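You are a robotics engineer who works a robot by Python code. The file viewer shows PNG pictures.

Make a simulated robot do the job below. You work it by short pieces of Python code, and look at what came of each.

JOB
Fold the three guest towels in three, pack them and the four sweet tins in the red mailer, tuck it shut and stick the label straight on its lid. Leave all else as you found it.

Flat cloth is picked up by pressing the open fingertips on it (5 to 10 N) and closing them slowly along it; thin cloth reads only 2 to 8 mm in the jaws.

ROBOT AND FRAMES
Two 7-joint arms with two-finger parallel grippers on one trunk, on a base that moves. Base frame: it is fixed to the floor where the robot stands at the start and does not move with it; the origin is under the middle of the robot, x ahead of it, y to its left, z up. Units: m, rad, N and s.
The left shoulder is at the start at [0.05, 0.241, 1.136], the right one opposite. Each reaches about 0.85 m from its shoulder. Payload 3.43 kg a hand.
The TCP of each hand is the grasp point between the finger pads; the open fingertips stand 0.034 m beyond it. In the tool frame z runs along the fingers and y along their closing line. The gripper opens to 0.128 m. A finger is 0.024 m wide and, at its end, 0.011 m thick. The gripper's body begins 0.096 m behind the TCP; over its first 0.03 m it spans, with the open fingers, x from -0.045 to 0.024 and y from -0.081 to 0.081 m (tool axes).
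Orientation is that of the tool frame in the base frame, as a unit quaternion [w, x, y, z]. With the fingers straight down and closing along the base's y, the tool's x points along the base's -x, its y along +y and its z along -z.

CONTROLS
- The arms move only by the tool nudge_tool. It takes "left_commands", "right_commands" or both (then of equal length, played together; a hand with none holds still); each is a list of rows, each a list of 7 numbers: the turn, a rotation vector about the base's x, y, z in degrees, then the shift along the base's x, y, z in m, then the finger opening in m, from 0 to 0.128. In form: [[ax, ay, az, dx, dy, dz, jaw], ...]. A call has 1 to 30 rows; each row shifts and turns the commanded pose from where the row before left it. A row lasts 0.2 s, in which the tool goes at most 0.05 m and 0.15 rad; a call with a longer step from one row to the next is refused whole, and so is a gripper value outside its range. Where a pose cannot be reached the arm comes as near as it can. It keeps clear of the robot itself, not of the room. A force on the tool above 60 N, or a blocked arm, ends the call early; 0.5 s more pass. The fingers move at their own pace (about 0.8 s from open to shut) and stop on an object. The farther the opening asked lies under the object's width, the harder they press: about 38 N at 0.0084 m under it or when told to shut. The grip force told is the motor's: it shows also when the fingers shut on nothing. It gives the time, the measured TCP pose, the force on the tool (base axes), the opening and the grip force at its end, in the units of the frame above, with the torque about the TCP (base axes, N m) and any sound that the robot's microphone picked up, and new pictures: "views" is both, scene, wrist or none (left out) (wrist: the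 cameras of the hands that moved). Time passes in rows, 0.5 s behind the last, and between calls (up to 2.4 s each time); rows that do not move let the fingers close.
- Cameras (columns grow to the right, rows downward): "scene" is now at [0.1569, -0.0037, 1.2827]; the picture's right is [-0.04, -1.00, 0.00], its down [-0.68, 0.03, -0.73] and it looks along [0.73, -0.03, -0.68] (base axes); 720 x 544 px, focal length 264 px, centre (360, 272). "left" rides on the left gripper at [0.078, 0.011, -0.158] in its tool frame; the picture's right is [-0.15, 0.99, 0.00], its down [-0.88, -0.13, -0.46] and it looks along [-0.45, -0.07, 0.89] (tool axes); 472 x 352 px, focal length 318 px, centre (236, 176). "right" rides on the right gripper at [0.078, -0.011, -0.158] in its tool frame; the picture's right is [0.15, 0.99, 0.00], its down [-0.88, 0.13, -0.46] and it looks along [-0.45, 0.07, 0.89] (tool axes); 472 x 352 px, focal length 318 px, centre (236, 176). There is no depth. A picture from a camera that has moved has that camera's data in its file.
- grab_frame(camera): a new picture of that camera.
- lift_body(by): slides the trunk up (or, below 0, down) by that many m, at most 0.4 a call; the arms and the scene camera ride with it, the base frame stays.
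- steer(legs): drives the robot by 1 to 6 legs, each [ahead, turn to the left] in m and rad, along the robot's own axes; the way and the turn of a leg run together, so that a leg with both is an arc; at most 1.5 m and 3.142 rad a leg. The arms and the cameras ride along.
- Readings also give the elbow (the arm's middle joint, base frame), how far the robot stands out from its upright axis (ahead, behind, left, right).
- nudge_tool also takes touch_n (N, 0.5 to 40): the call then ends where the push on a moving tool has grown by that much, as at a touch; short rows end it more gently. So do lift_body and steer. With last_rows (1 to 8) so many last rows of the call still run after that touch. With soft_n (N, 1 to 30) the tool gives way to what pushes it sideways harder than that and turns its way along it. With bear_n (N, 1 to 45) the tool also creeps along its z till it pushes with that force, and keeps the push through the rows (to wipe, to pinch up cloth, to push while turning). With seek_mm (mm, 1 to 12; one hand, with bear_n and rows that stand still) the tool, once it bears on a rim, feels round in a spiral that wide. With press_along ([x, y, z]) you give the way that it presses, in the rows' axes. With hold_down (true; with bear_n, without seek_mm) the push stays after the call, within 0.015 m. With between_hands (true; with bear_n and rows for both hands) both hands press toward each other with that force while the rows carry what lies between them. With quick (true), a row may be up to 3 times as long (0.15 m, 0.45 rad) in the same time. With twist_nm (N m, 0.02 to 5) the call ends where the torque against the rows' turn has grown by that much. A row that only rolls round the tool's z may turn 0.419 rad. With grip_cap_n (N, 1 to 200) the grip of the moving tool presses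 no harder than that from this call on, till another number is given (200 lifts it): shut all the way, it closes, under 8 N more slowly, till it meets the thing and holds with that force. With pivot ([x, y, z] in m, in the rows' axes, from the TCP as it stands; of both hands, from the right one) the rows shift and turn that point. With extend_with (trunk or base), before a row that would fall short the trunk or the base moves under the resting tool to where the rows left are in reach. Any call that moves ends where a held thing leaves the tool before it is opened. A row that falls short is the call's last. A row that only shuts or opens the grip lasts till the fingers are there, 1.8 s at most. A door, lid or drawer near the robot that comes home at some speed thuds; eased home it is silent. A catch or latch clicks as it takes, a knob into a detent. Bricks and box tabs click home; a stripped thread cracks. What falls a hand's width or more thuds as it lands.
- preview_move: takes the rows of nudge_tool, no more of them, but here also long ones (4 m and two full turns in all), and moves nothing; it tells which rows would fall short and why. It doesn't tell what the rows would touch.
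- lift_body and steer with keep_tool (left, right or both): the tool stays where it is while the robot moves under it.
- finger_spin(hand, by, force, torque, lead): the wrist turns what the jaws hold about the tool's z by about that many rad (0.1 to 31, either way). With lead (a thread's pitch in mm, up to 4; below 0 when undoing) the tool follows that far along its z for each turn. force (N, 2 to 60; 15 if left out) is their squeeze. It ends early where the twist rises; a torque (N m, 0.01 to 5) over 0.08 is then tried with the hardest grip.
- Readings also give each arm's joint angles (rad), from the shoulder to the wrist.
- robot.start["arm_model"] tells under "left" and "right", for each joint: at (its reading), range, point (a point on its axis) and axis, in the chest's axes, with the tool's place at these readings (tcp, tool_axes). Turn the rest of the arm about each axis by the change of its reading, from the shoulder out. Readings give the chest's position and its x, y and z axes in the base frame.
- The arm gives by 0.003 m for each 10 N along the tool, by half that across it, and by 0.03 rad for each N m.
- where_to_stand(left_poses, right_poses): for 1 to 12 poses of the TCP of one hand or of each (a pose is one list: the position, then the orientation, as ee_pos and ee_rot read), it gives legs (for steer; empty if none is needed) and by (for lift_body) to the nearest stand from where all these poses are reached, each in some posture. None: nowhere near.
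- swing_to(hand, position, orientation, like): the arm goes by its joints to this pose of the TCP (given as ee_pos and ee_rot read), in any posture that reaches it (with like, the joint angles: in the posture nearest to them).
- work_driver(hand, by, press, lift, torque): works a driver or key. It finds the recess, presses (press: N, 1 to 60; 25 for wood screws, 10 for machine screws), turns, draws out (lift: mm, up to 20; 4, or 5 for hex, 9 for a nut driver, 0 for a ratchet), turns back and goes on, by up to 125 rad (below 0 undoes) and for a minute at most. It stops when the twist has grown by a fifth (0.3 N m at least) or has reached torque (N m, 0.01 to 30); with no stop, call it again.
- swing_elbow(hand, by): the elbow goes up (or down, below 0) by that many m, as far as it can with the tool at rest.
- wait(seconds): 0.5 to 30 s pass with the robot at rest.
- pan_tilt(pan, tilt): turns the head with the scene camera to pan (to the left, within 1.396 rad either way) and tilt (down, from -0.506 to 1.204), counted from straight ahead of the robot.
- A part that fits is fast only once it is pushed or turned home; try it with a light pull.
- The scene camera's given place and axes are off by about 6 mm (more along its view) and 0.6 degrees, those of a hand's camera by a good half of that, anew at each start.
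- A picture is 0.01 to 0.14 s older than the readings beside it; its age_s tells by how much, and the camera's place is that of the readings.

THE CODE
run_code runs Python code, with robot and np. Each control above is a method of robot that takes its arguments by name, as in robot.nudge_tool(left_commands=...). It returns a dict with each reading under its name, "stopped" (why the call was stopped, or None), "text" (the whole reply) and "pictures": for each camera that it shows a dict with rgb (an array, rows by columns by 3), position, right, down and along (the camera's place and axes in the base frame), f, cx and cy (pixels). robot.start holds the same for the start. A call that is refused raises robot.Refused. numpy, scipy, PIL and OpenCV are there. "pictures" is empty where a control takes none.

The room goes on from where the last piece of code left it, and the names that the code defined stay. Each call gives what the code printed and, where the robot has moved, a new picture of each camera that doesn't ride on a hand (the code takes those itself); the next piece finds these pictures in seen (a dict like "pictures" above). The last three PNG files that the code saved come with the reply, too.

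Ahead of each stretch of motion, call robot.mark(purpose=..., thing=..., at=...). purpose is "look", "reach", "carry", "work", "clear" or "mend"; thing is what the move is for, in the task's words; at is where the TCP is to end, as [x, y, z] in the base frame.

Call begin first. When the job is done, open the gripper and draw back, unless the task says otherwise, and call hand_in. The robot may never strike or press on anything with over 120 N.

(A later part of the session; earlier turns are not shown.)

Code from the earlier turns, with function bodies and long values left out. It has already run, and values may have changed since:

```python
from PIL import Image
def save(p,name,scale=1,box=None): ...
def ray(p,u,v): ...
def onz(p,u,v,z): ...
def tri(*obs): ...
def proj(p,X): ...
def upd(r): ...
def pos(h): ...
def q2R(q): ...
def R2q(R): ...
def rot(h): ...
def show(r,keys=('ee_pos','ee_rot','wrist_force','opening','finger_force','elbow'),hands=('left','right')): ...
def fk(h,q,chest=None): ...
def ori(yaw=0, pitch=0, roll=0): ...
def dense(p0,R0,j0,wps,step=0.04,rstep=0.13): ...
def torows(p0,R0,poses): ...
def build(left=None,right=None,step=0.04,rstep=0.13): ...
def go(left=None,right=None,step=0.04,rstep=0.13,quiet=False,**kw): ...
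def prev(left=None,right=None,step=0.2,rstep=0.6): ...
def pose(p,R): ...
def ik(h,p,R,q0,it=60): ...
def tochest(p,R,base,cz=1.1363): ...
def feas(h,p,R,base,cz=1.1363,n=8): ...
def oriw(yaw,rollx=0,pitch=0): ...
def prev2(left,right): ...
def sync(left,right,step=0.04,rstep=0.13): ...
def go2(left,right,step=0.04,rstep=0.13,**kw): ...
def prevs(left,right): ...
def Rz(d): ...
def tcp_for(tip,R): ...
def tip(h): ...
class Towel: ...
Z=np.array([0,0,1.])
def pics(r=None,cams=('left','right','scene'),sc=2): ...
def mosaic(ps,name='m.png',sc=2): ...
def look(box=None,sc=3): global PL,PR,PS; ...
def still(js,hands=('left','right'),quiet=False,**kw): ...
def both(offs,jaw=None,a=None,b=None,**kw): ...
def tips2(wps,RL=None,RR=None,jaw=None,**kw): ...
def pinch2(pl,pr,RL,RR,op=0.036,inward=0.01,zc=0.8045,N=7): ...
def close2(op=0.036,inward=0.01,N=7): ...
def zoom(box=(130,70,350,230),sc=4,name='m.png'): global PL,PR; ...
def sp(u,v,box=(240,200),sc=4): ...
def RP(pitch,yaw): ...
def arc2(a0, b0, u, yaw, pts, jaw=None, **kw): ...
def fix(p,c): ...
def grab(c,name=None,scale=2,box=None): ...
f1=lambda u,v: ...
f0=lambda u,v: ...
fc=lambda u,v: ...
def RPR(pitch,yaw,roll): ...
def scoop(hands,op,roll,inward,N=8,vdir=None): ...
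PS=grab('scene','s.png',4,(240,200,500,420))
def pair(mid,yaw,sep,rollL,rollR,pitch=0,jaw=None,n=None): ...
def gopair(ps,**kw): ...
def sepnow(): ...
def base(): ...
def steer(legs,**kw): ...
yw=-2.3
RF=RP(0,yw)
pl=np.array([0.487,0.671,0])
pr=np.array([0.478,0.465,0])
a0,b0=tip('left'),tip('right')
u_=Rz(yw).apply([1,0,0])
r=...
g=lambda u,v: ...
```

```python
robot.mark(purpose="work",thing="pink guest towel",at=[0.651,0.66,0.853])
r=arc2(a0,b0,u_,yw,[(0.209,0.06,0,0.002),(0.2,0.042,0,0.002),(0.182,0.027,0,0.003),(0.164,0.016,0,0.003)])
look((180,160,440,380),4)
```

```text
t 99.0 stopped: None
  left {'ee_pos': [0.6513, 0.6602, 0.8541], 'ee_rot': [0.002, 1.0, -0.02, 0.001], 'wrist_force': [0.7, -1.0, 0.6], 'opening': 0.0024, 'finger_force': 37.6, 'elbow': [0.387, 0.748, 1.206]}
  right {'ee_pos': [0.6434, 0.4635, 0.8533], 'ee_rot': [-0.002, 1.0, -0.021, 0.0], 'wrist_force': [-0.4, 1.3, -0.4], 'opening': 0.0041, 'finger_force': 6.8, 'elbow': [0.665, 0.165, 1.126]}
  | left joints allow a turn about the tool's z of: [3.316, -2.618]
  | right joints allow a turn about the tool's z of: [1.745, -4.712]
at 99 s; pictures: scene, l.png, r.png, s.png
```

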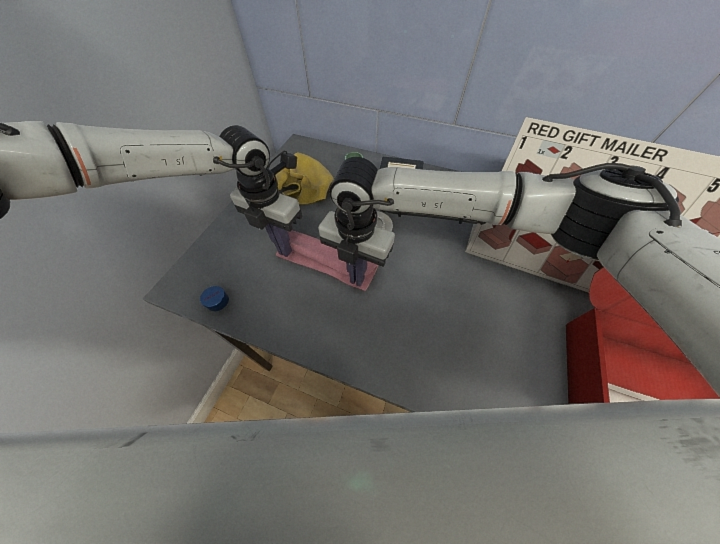

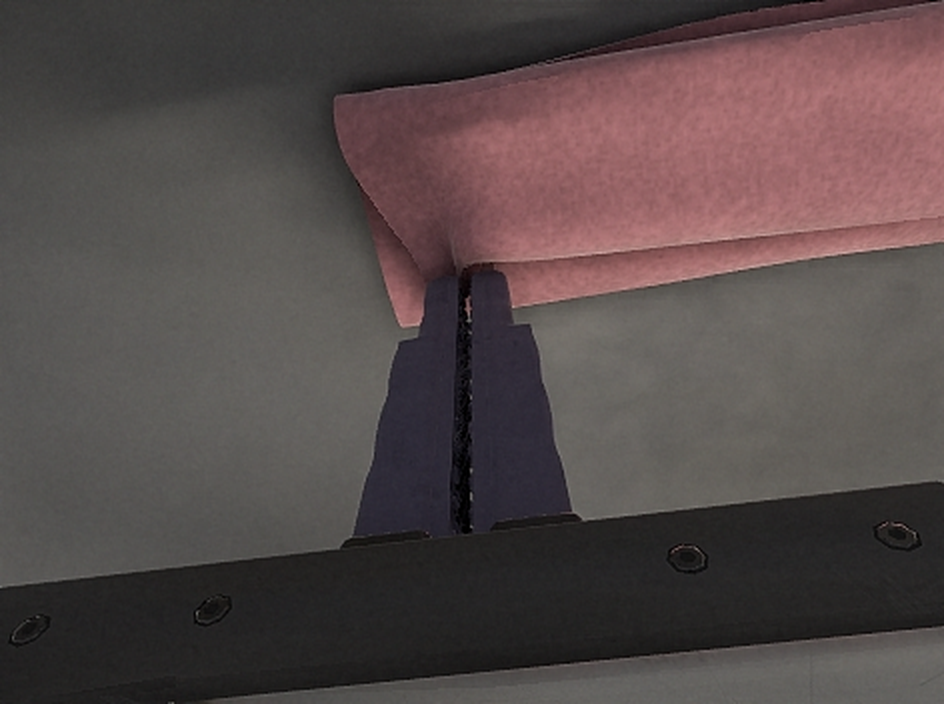

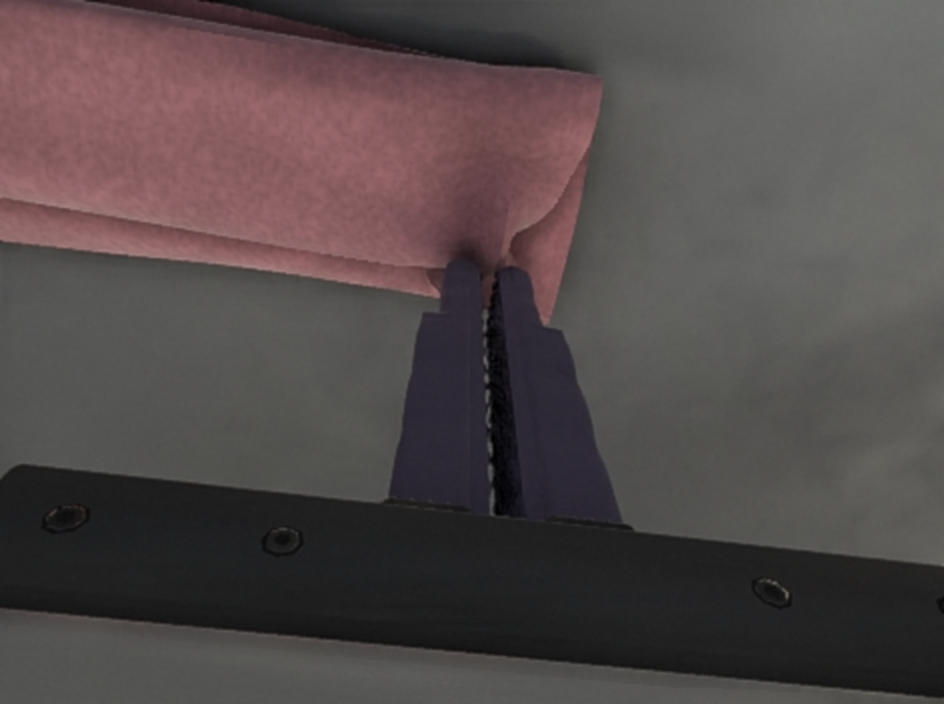

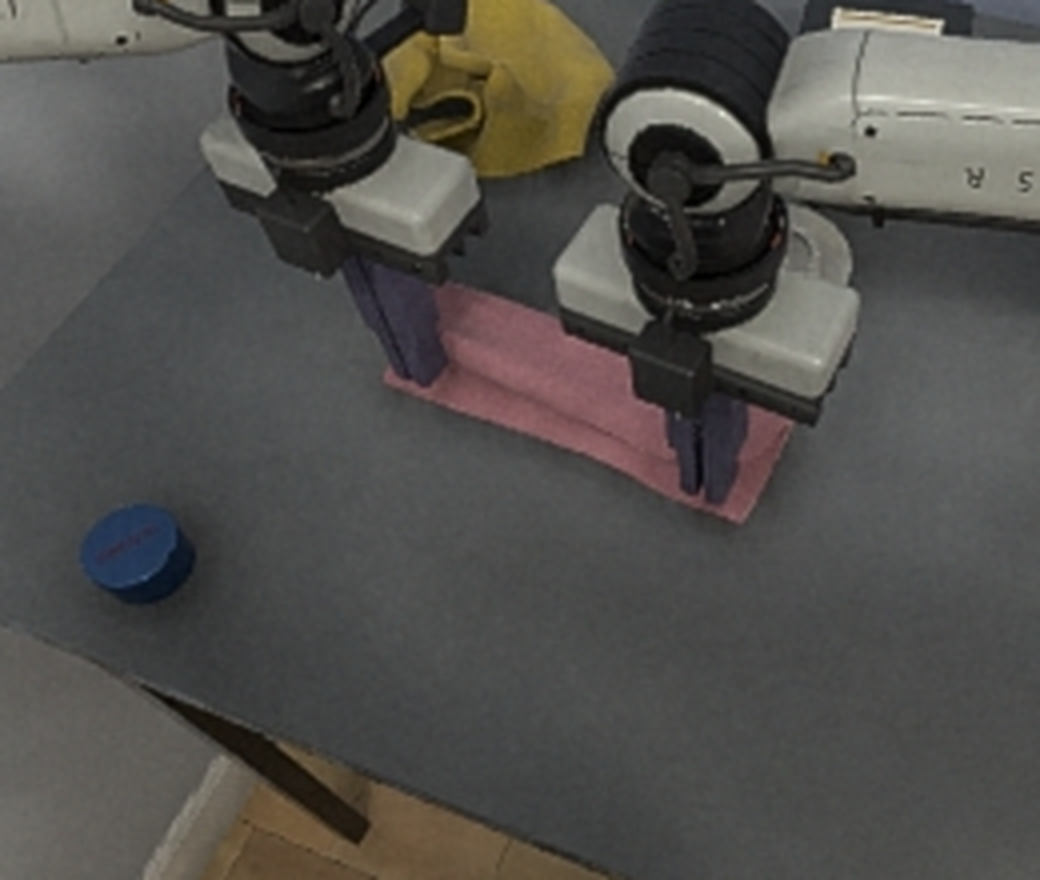

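```python
print('edge',onz(PL,300,126,0.817),onz(PR,150,124,0.817),'fold',onz(PL,300,147,0.81),onz(PR,150,138,0.81),'upper',onz(PL,167,48,0.814),onz(PR,301,38,0.814))
r=arc2(a0,b0,u_,yw,[(0.149,0.015,0,0.003)],quiet=True)
robot.mark(purpose="clear",thing="pink guest towel",at=[0.682,0.673,0.875])
r=still([0.036],quiet=True)
RLs,RRs=RPR(0,-1.5,-11),RPR(0,-1.5,11)
a1,b1=tip('left'),tip('right')
r=go2([(tcp_for(a1+[0.002,0,0.016],RF),RF,0.04,1),(tcp_for([0.682,0.666,0.84],RLs),RLs,0.052,2)],[(tcp_for(b1+[0.002,0,0.016],RF),RF,0.04,1),(tcp_for([0.675,0.461,0.84],RRs),RRs,0.052,2)])
look((180,160,440,380),4)
```

```text
edge [0.6588 0.6167 0.817 ] [0.6526 0.5229 0.817 ] fold [0.6413 0.6171 0.81  ] [0.6402 0.5249 0.81  ] upper [0.7195 0.6878 0.814 ] [0.7123 0.4363 0.814 ]
t 101.8 stopped: None
  left {'ee_pos': [0.6823, 0.6723, 0.8738], 'ee_rot': [0.098, 0.995, -0.014, -0.001], 'wrist_force': [-0.8, 0.0, -1.0], 'opening': 0.052, 'finger_force': 0.1, 'elbow': [0.397, 0.738, 1.192]}
  right {'ee_pos': [0.6748, 0.4552, 0.8737], 'ee_rot': [-0.096, 0.995, -0.015, 0.001], 'wrist_force': [0.1, -0.3, -0.8], 'opening': 0.052, 'finger_force': 0.2, 'elbow': [0.675, 0.11, 1.127]}
  | left joints allow a turn about the tool's z of: [2.967, -3.142]
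  | right joints allow a turn about the tool's z of: [1.396, -4.712]
at 102 s; pictures: scene, l.png, r.png, s.png
```

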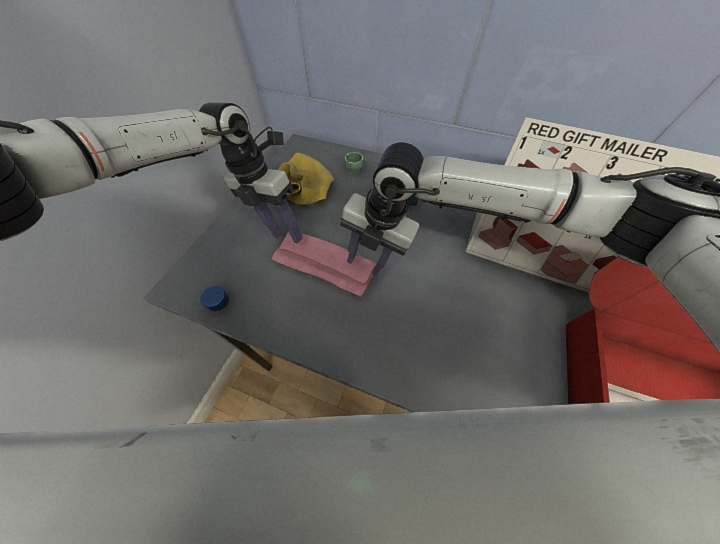

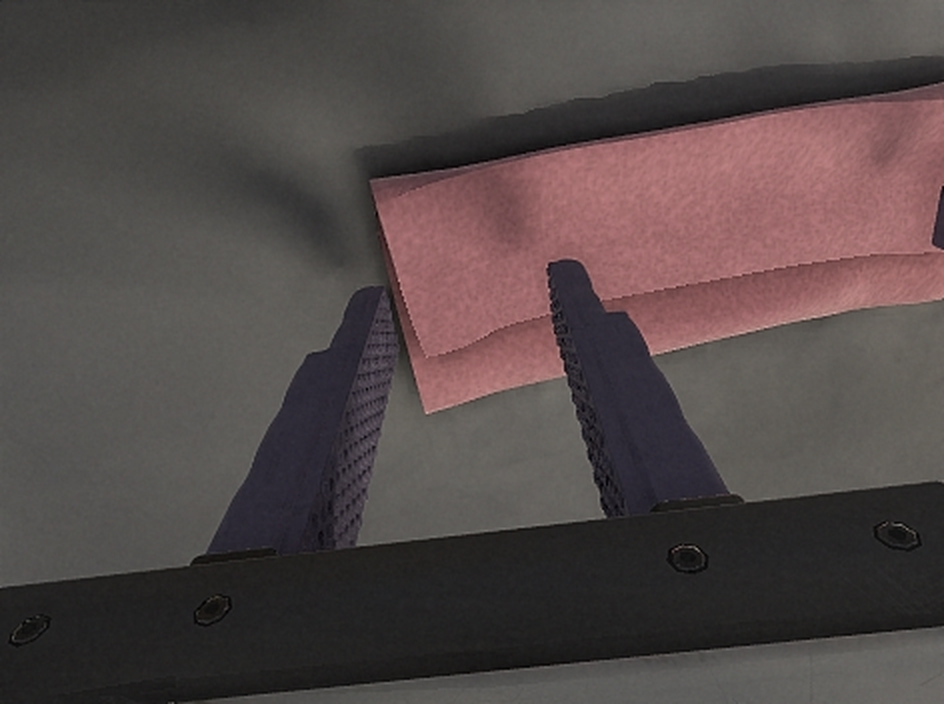

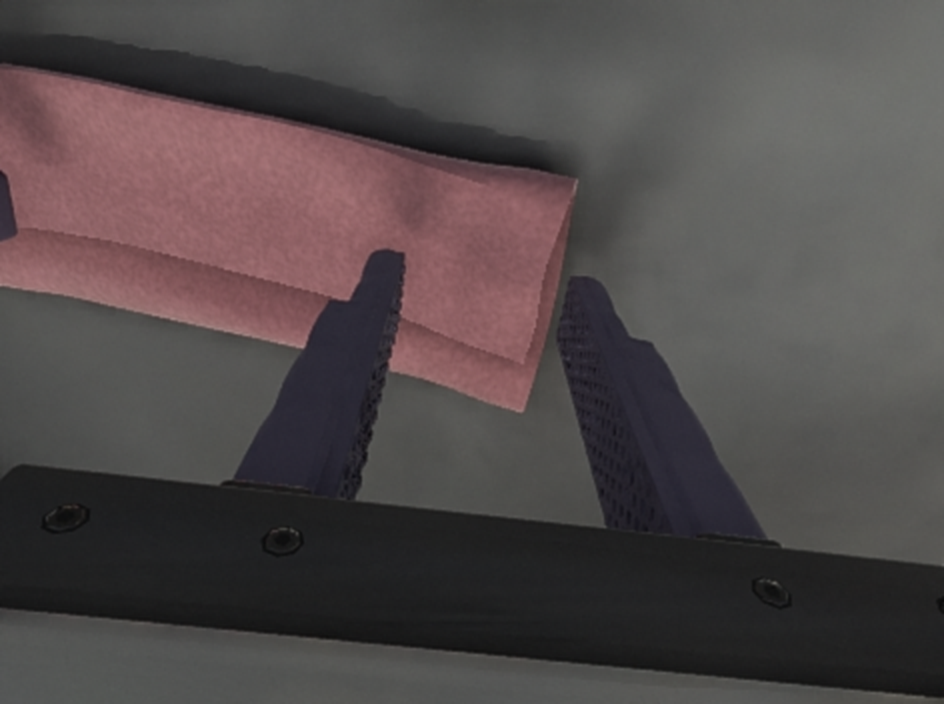

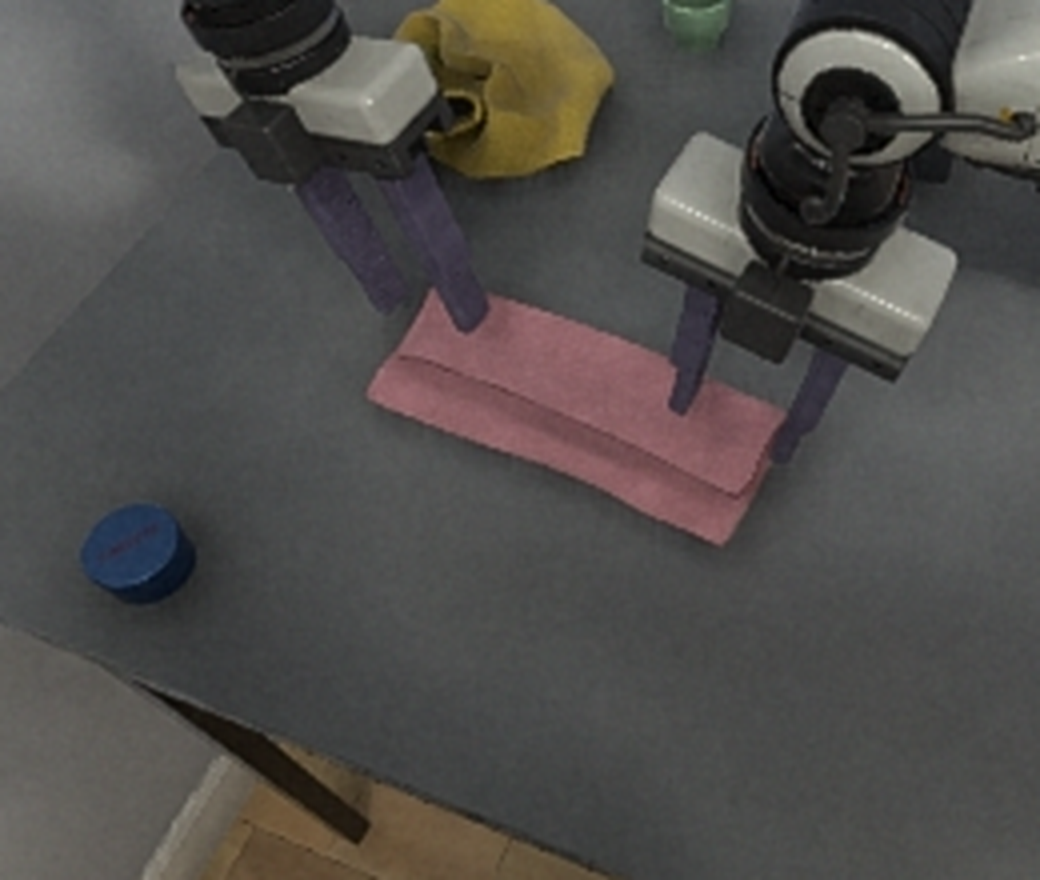

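```python
print('L',onz(PL,185,90,0.814),onz(PL,200,150,0.806),onz(PL,213.5,207,0.807),onz(PL,214,178,0.814))
print('R',onz(PR,288.5,90,0.814),onz(PR,276,150,0.806),onz(PR,262,206,0.807),onz(PR,262,181,0.814))
robot.mark(purpose="reach",thing="folded pink guest towel",at=[0.668,0.46,0.842])
r=upd(robot.swing_elbow(hand='right',by=0.05)); show(r,hands=('right',))
```

```text
L [0.7217 0.6881 0.814 ] [0.6748 0.688  0.806 ] [0.6237 0.6885 0.807 ] [0.6531 0.6828 0.814 ]
R [0.7112 0.4385 0.814 ] [0.6644 0.4396 0.806 ] [0.614  0.4426 0.807 ] [0.6404 0.4457 0.814 ]
t 102.6 stopped: None
  right {'ee_pos': [0.6749, 0.4553, 0.8735], 'ee_rot': [-0.096, 0.995, -0.015, 0.001], 'wrist_force': [1.0, 0.5, -0.7], 'opening': 0.052, 'finger_force': 0.1, 'elbow': [0.685, 0.118, 1.174]}
at 103 s; pictures: scene
```

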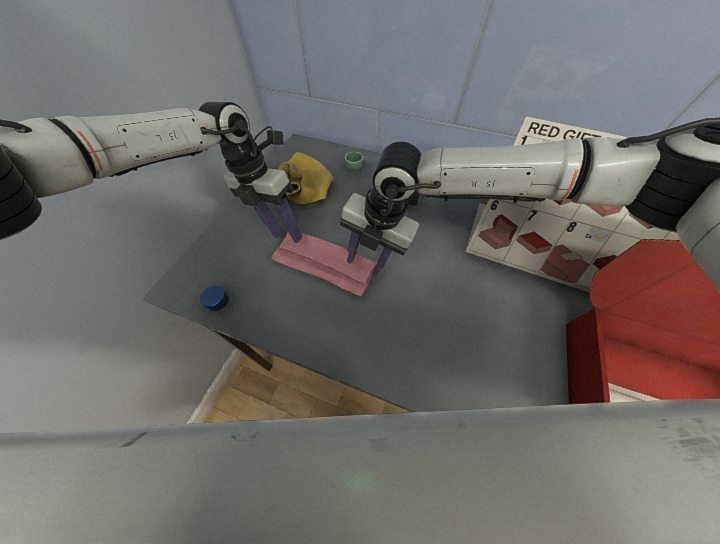

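```python
PL,PR=grab('left'),grab('right')
def enh(p,box,sc,name,gam=0.6):
    im=Image.fromarray(p['rgb']).crop(box); im=im.resize((im.width*sc,im.height*sc),Image.LANCZOS).point(lambda x:int(255*(x/255)**gam)); im.save(name)
enh(PL,(160,70,290,220),7,'a.png');enh(PR,(190,70,320,220),7,'b.png')
PS=grab('scene');enh(PS,(260,220,400,310),8,'c.png',0.8)
```

```text
at 103 s; pictures: a.png, b.png, c.png
```

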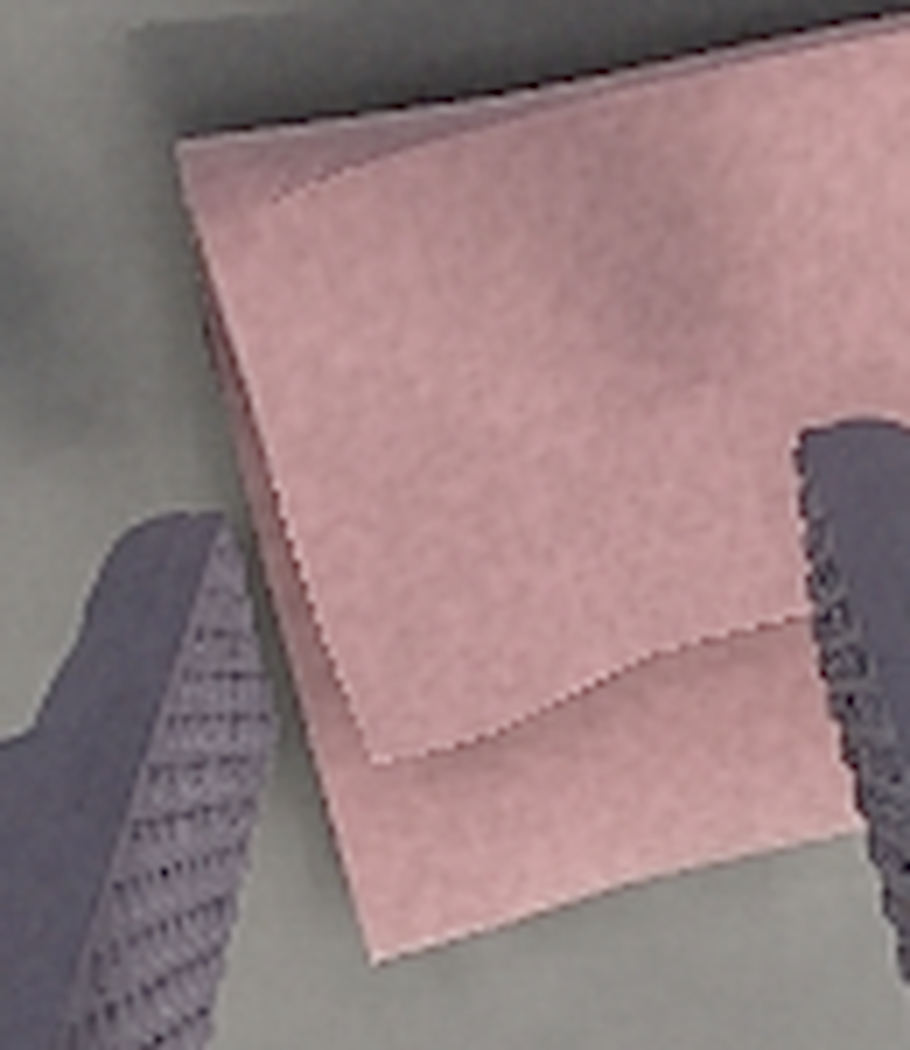

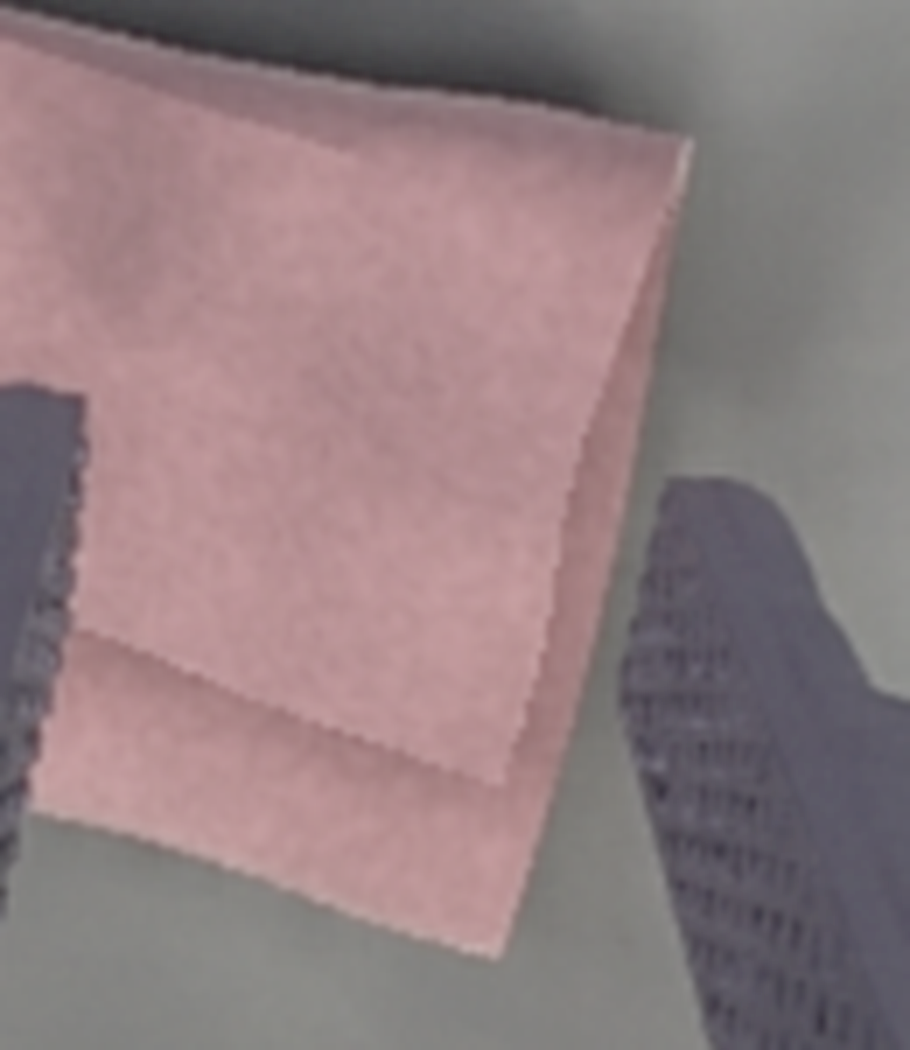

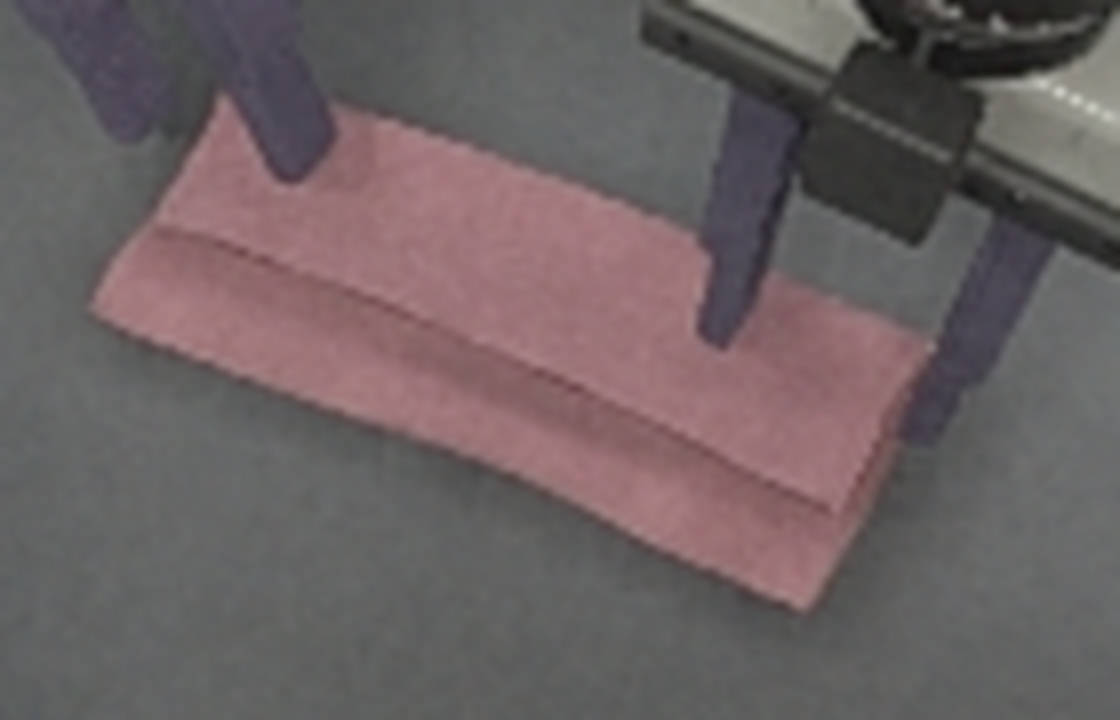

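```python
fa=lambda u,v:(160+u/7,70+v/7);fb=lambda u,v:(190+u/7,70+v/7);fs=lambda u,v:(260+u/8,220+v/8)
print('top edge L',tri((PL,*fa(372,765)),(PS,*fs(157,226))))
print('low fold L',tri((PL,*fa(373,965)),(PS,*fs(90,308))))
print('up fold L',tri((PL,*fa(175,145)),(PS,*fs(220,93))))
print('top edge R',tri((PR,*fb(503,787)),(PS,*fs(835,514))))
print('low fold R',tri((PR,*fb(500,960)),(PS,*fs(808,612))))
print('up fold R',tri((PR,*fb(693,138)),(PS,*fs(935,345))))
```

```text
top edge L (array([0.6581, 0.6815, 0.8212]), [0.0032, 0.0032])
low fold L (array([0.6282, 0.6876, 0.813 ]), [0.0017, 0.0017])
up fold L (array([0.72  , 0.6905, 0.8145]), [0.0026, 0.0026])
top edge R (array([0.6432, 0.4453, 0.821 ]), [0.0001, 0.0001])
low fold R (array([0.616 , 0.4426, 0.8113]), [0.0002, 0.0002])
up fold R (array([0.712 , 0.4392, 0.8163]), [0.0008, 0.0008])
at 103 s; pictures: none, as the robot has not moved
```

```python
pl=np.array([0.675,0.6665,0]);pr=np.array([0.664,0.462,0])
robot.mark(purpose="reach",thing="folded pink guest towel",at=[0.675,0.656,0.84])
r=go2([(tcp_for(pl+Z*0.826,RLs),RLs,0.052,1)],[(tcp_for(pr+Z*0.826,RRs),RRs,0.052,1)],quiet=True)
r=pinch2(pl,pr,RLs,RRs,op=0.052,zc=0.8085,N=7)
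zoom(box=(110,40,370,240),sc=3,name='a.png')
```

```text
contact [-2.3, 0.3, 2.0] [0.1, -0.7, 0.1] [0.6749 0.6665 0.8088] [0.664  0.4616 0.8086]
bear [-3.9, 1.2, 6.7] [-0.8, -2.8, 7.7] [0.6749 0.6663 0.8076] [0.6637 0.4624 0.8068]
at 105 s; pictures: scene, a.png
```

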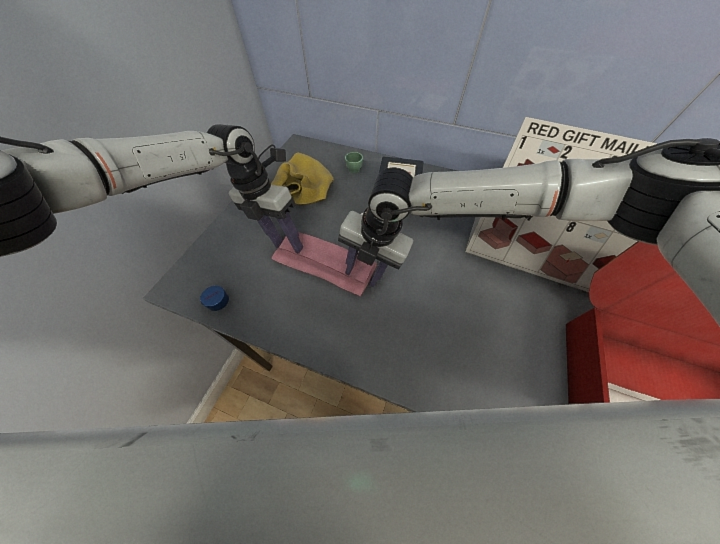

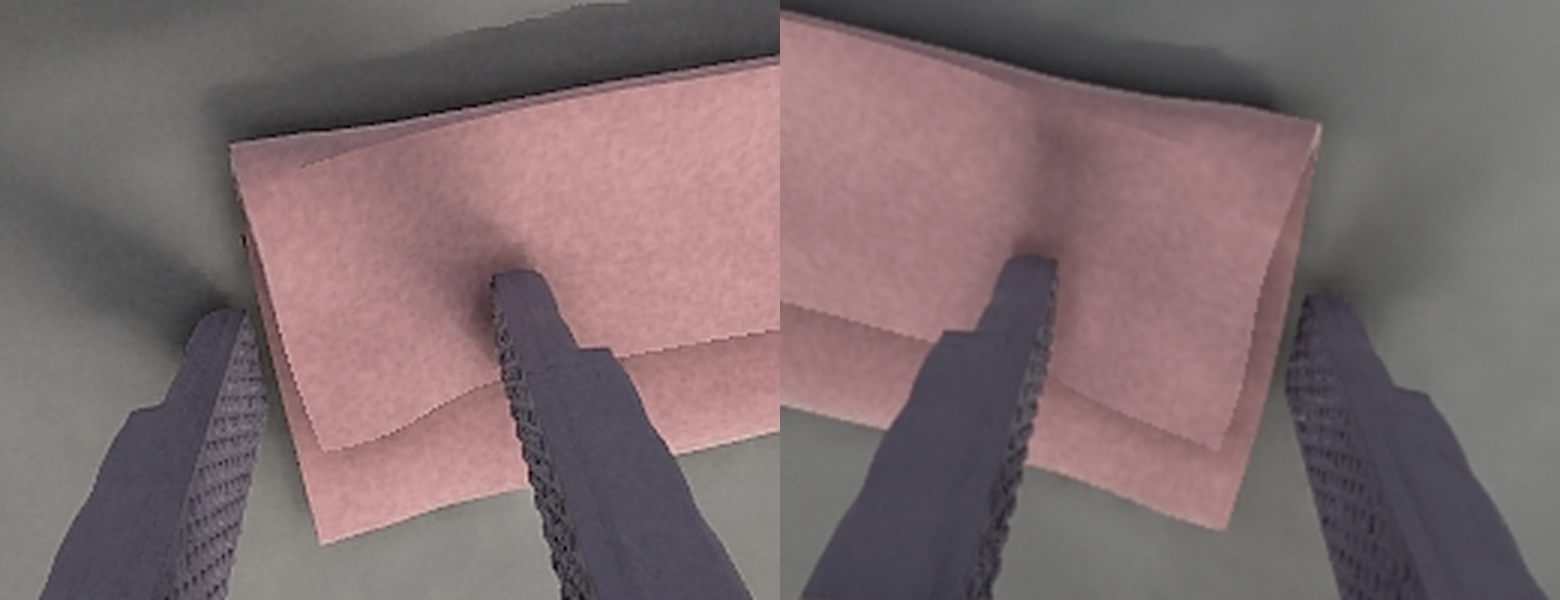

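```python
r=scoop(('left','right'),0.052,11,0.017)
a0,b0=tip('left'),tip('right'); print(a0,b0)
robot.mark(purpose="carry",thing="folded pink guest towel",at=[0.66,0.65,0.885])
r=tips2([(a0+Z*0.014,b0+Z*0.014,1),(a0+[-0.012,-0.004,0.042],b0+[-0.012,-0.004,0.042],1)],RLs,RRs)
zoom(box=(110,40,370,240),sc=3,name='b.png')
PS=grab('scene','s.png',4,(200,160,460,380))
```

```text
t 108.4 stopped: None
  left {'ee_pos': [0.6761, 0.6562, 0.8437], 'wrist_force': [-1.9, 0.0, 8.5], 'opening': 0.0119, 'finger_force': 33.4}
  right {'ee_pos': [0.6631, 0.4741, 0.8447], 'wrist_force': [-0.4, 1.0, 9.7], 'opening': 0.0107, 'finger_force': 34.2}
  | left joints allow a turn about the tool's z of: [2.967, -2.967]
  | right joints allow a turn about the tool's z of: [1.92, -4.712]
[0.6761 0.6496 0.8104] [0.6634 0.4809 0.8114]
t 109.2 stopped: None
  left {'ee_pos': [0.6631, 0.6498, 0.8786], 'ee_rot': [0.096, 0.995, -0.012, -0.006], 'wrist_force': [-1.3, -4.0, -1.2], 'opening': 0.0112, 'finger_force': 30.4, 'elbow': [0.384, 0.75, 1.2001]}
  right {'ee_pos': [0.6523, 0.4696, 0.8815], 'ee_rot': [-0.092, 0.996, -0.013, -0.001], 'wrist_force': [1.0, 4.6, -0.3], 'opening': 0.0099, 'finger_force': 31.9, 'elbow': [0.683, 0.133, 1.174]}
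  | left joints allow a turn about the tool's z of: [3.142, -2.967]
  | right joints allow a turn about the tool's z of: [1.222, -4.712]
at 109 s; pictures: scene, b.png, s.png
```

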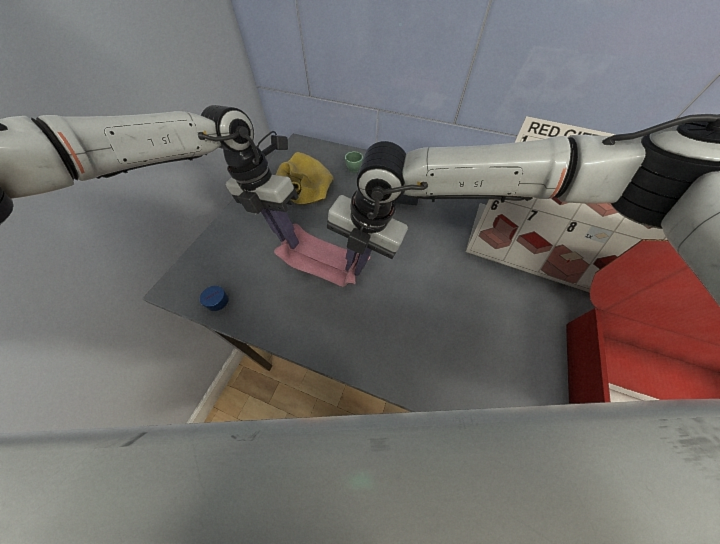

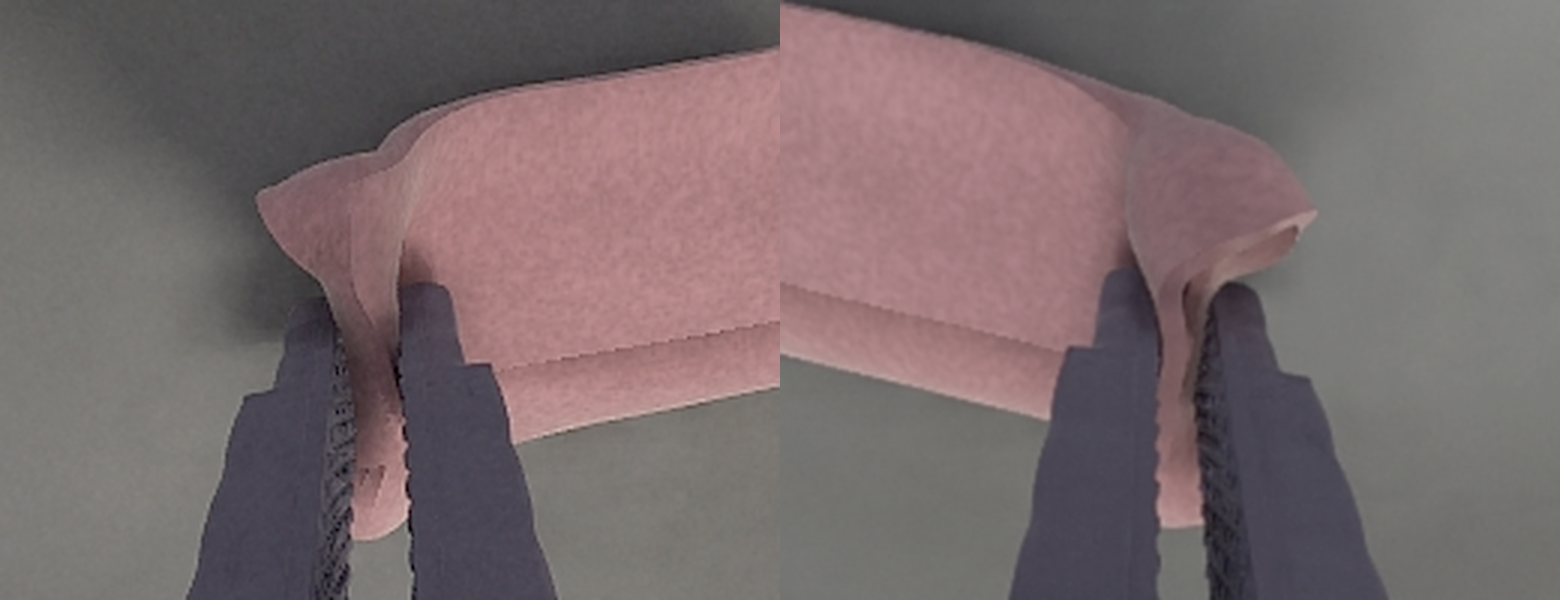

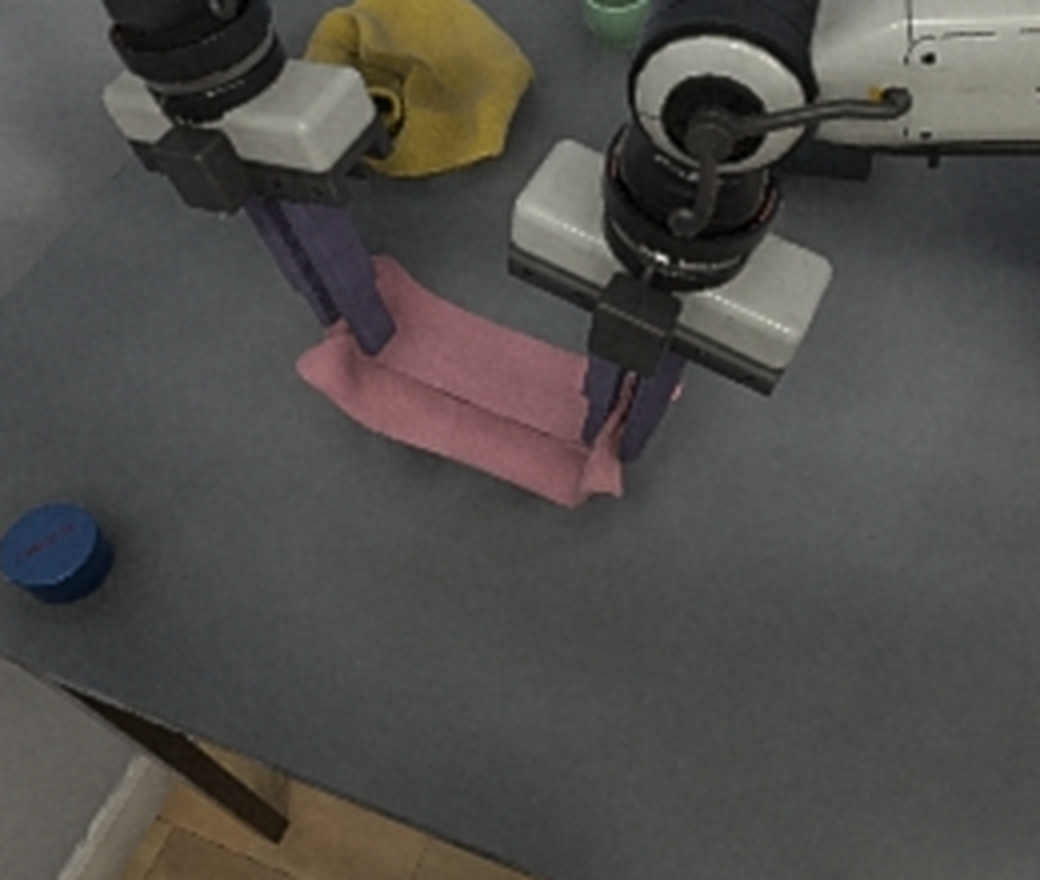

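```python
SEP=sepnow()-0.002; print(SEP)
r=gopair([pair([0.61,0.52,0.90],4,SEP,-8,8),pair([0.565,0.44,0.95],16,SEP,-5,5)],step=0.035)
PS=grab('scene','a.png',3,(200,130,520,400))
r=steer([[0,-0.985]])
ps=[pair([0.545,-0.03,0.95],-20,SEP,-5,5),pair([0.572,-0.125,0.945],-4,SEP,-4,4),pair([0.582,-0.149,0.925],0.7,SEP,-4,4)]
print(tip('left'),tip('right'))
PS=grab('scene','s.png',2)
```

```text
0.16581863548343914
t 111.1 stopped: None
  left {'ee_pos': [0.5425, 0.5227, 0.9842], 'ee_rot': [0.043, 0.99, 0.136, 0.006], 'wrist_force': [1.2, -4.0, -0.6], 'opening': 0.0112, 'finger_force': 30.8, 'elbow': [0.35, 0.767, 1.292]}
  right {'ee_pos': [0.5879, 0.3563, 0.9839], 'ee_rot': [-0.046, 0.99, 0.135, -0.004], 'wrist_force': [-0.6, 4.8, 1.1], 'opening': 0.0099, 'finger_force': 32.0, 'elbow': [0.686, 0.05, 1.237]}
  | left joints allow a turn about the tool's z of: [4.189, -2.094]
  | right joints allow a turn about the tool's z of: [1.222, -4.538]
t 114.4 stopped: None
  left {'ee_pos': [0.6027, 0.158, 0.9841], 'ee_rot': [0.041, 0.938, -0.343, -0.014], 'wrist_force': [-4.0, -3.7, -1.7], 'opening': 0.0109, 'finger_force': 30.3, 'elbow': [0.699, 0.454, 1.292]}
  right {'ee_pos': [0.4896, 0.0277, 0.984], 'ee_rot': [-0.042, 0.939, -0.342, 0.017], 'wrist_force': [2.5, 4.4, 1.3], 'opening': 0.0099, 'finger_force': 30.9, 'elbow': [0.291, -0.225, 1.237]}
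[0.2307, 0.281, -0.543]
[0.6008 0.1557 0.9502] [0.4917 0.03   0.9501]
at 114 s; pictures: scene, a.png, s.png
```

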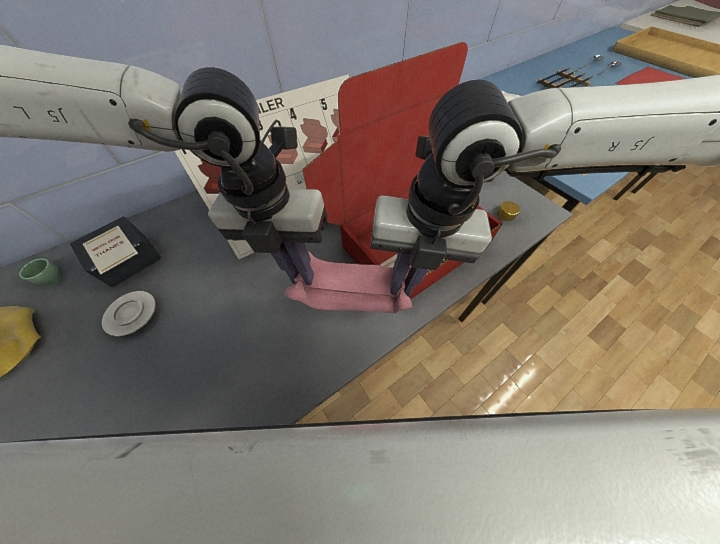

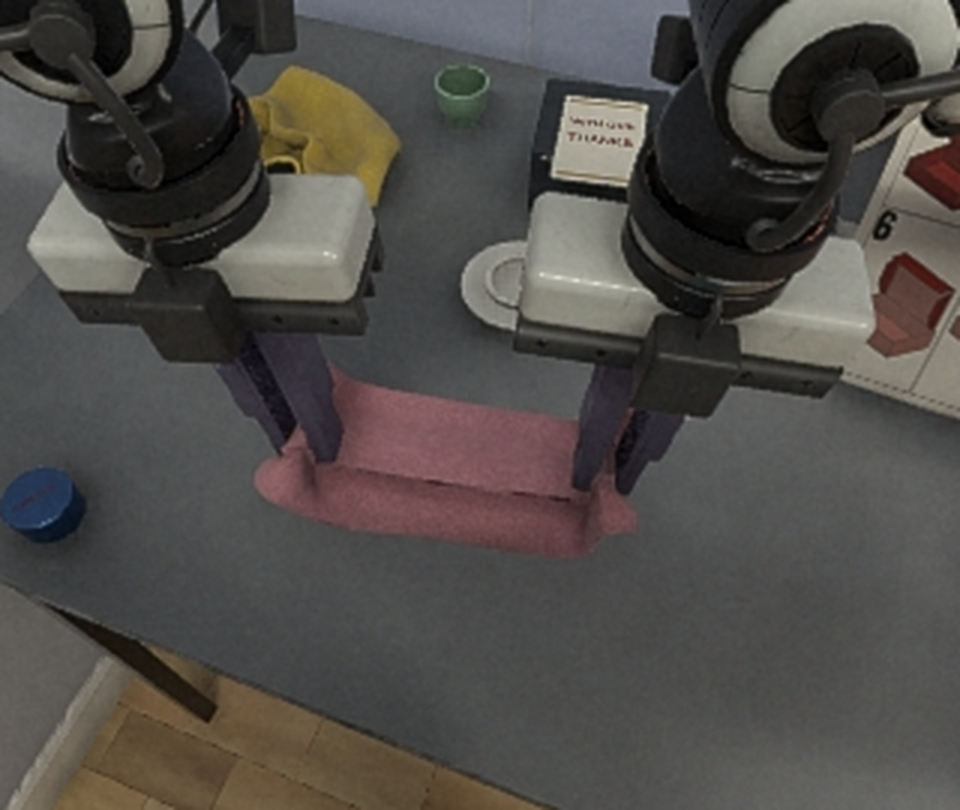

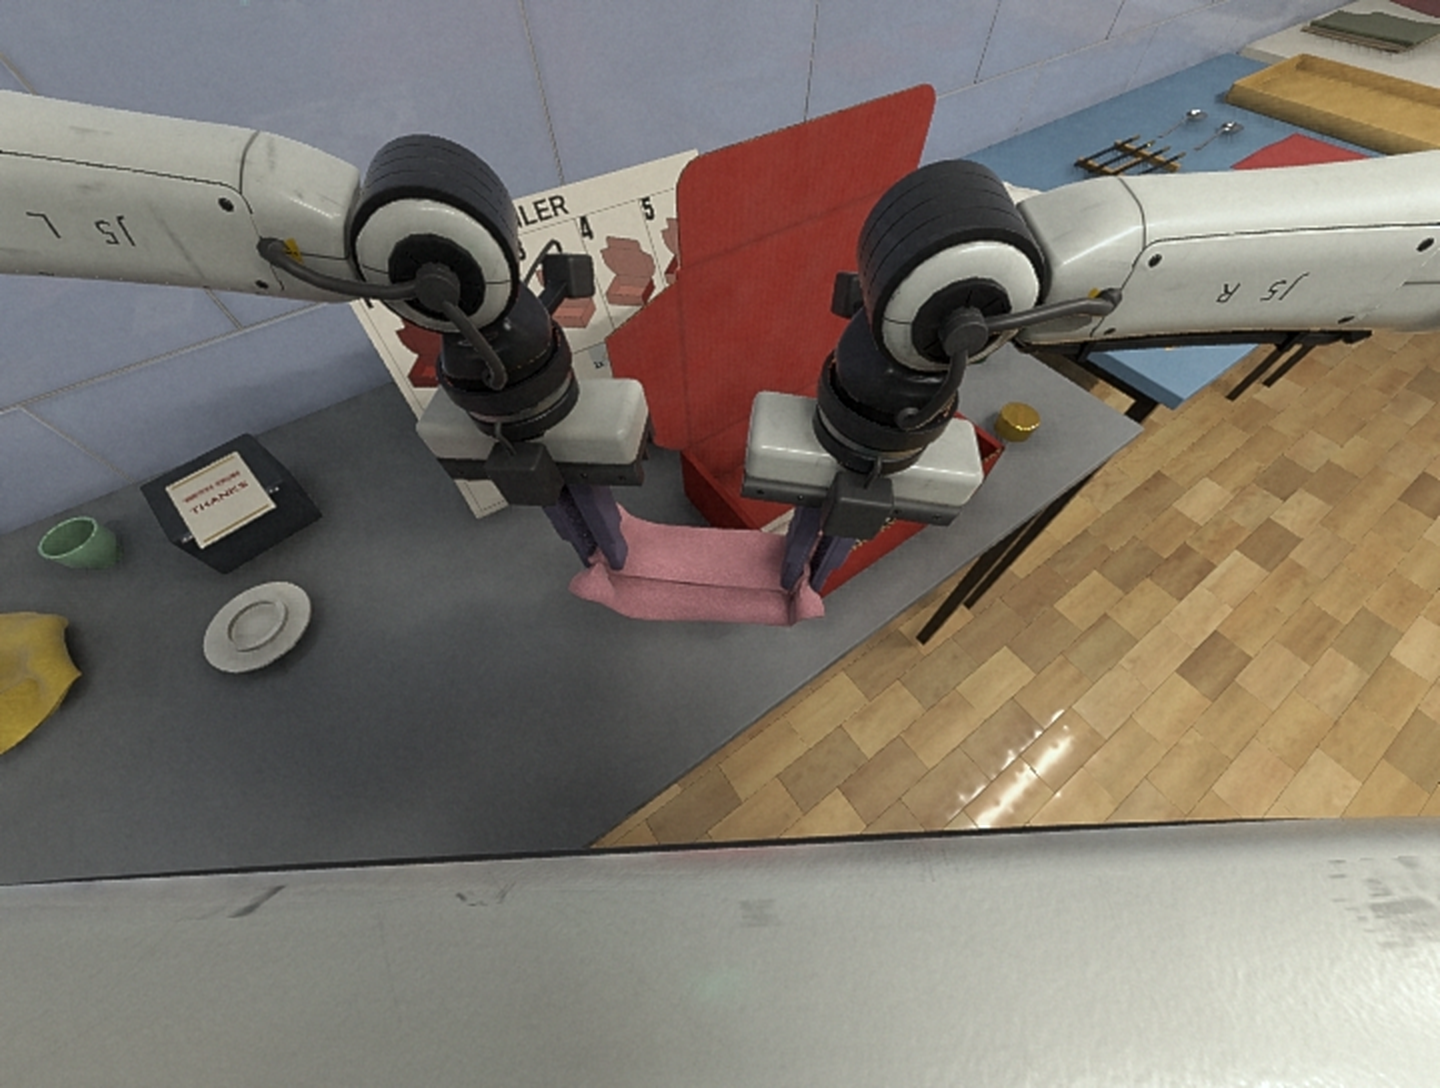

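```python
SEP=SEP-0.003
robot.mark(purpose="carry",thing="folded pink guest towel",at=[0.584,-0.066,0.863])
ps=[pair([0.545,-0.02,0.95],-22,SEP,-5,5),pair([0.574,-0.125,0.945],-4,SEP,-4,4),pair([0.584,-0.149,0.92],0.7,SEP,-4,4),pair([0.584,-0.149,0.86],0.7,SEP,-4,4),pair([0.584,-0.149,0.83],0.7,SEP,-4,4,n=2)]
r=gopair(ps,step=0.035)
look((280,130,540,350),4)
```

```text
t 117.6 stopped: None
  left {'ee_pos': [0.5824, -0.0649, 0.8646], 'ee_rot': [0.039, 0.999, 0.005, 0.0], 'wrist_force': [-0.6, -0.9, 2.6], 'opening': 0.0107, 'finger_force': 29.1, 'elbow': [0.608, 0.235, 1.202]}
  right {'ee_pos': [0.5849, -0.2325, 0.8649], 'ee_rot': [-0.038, 0.999, 0.006, 0.002], 'wrist_force': [-0.4, 1.1, 3.5], 'opening': 0.0095, 'finger_force': 30.4, 'elbow': [0.294, -0.22, 1.171]}
  | left joints allow a turn about the tool's z of: [4.712, -1.222]
  | right joints allow a turn about the tool's z of: [2.967, -2.793]
at 118 s; pictures: scene, l.png, r.png, s.png
```

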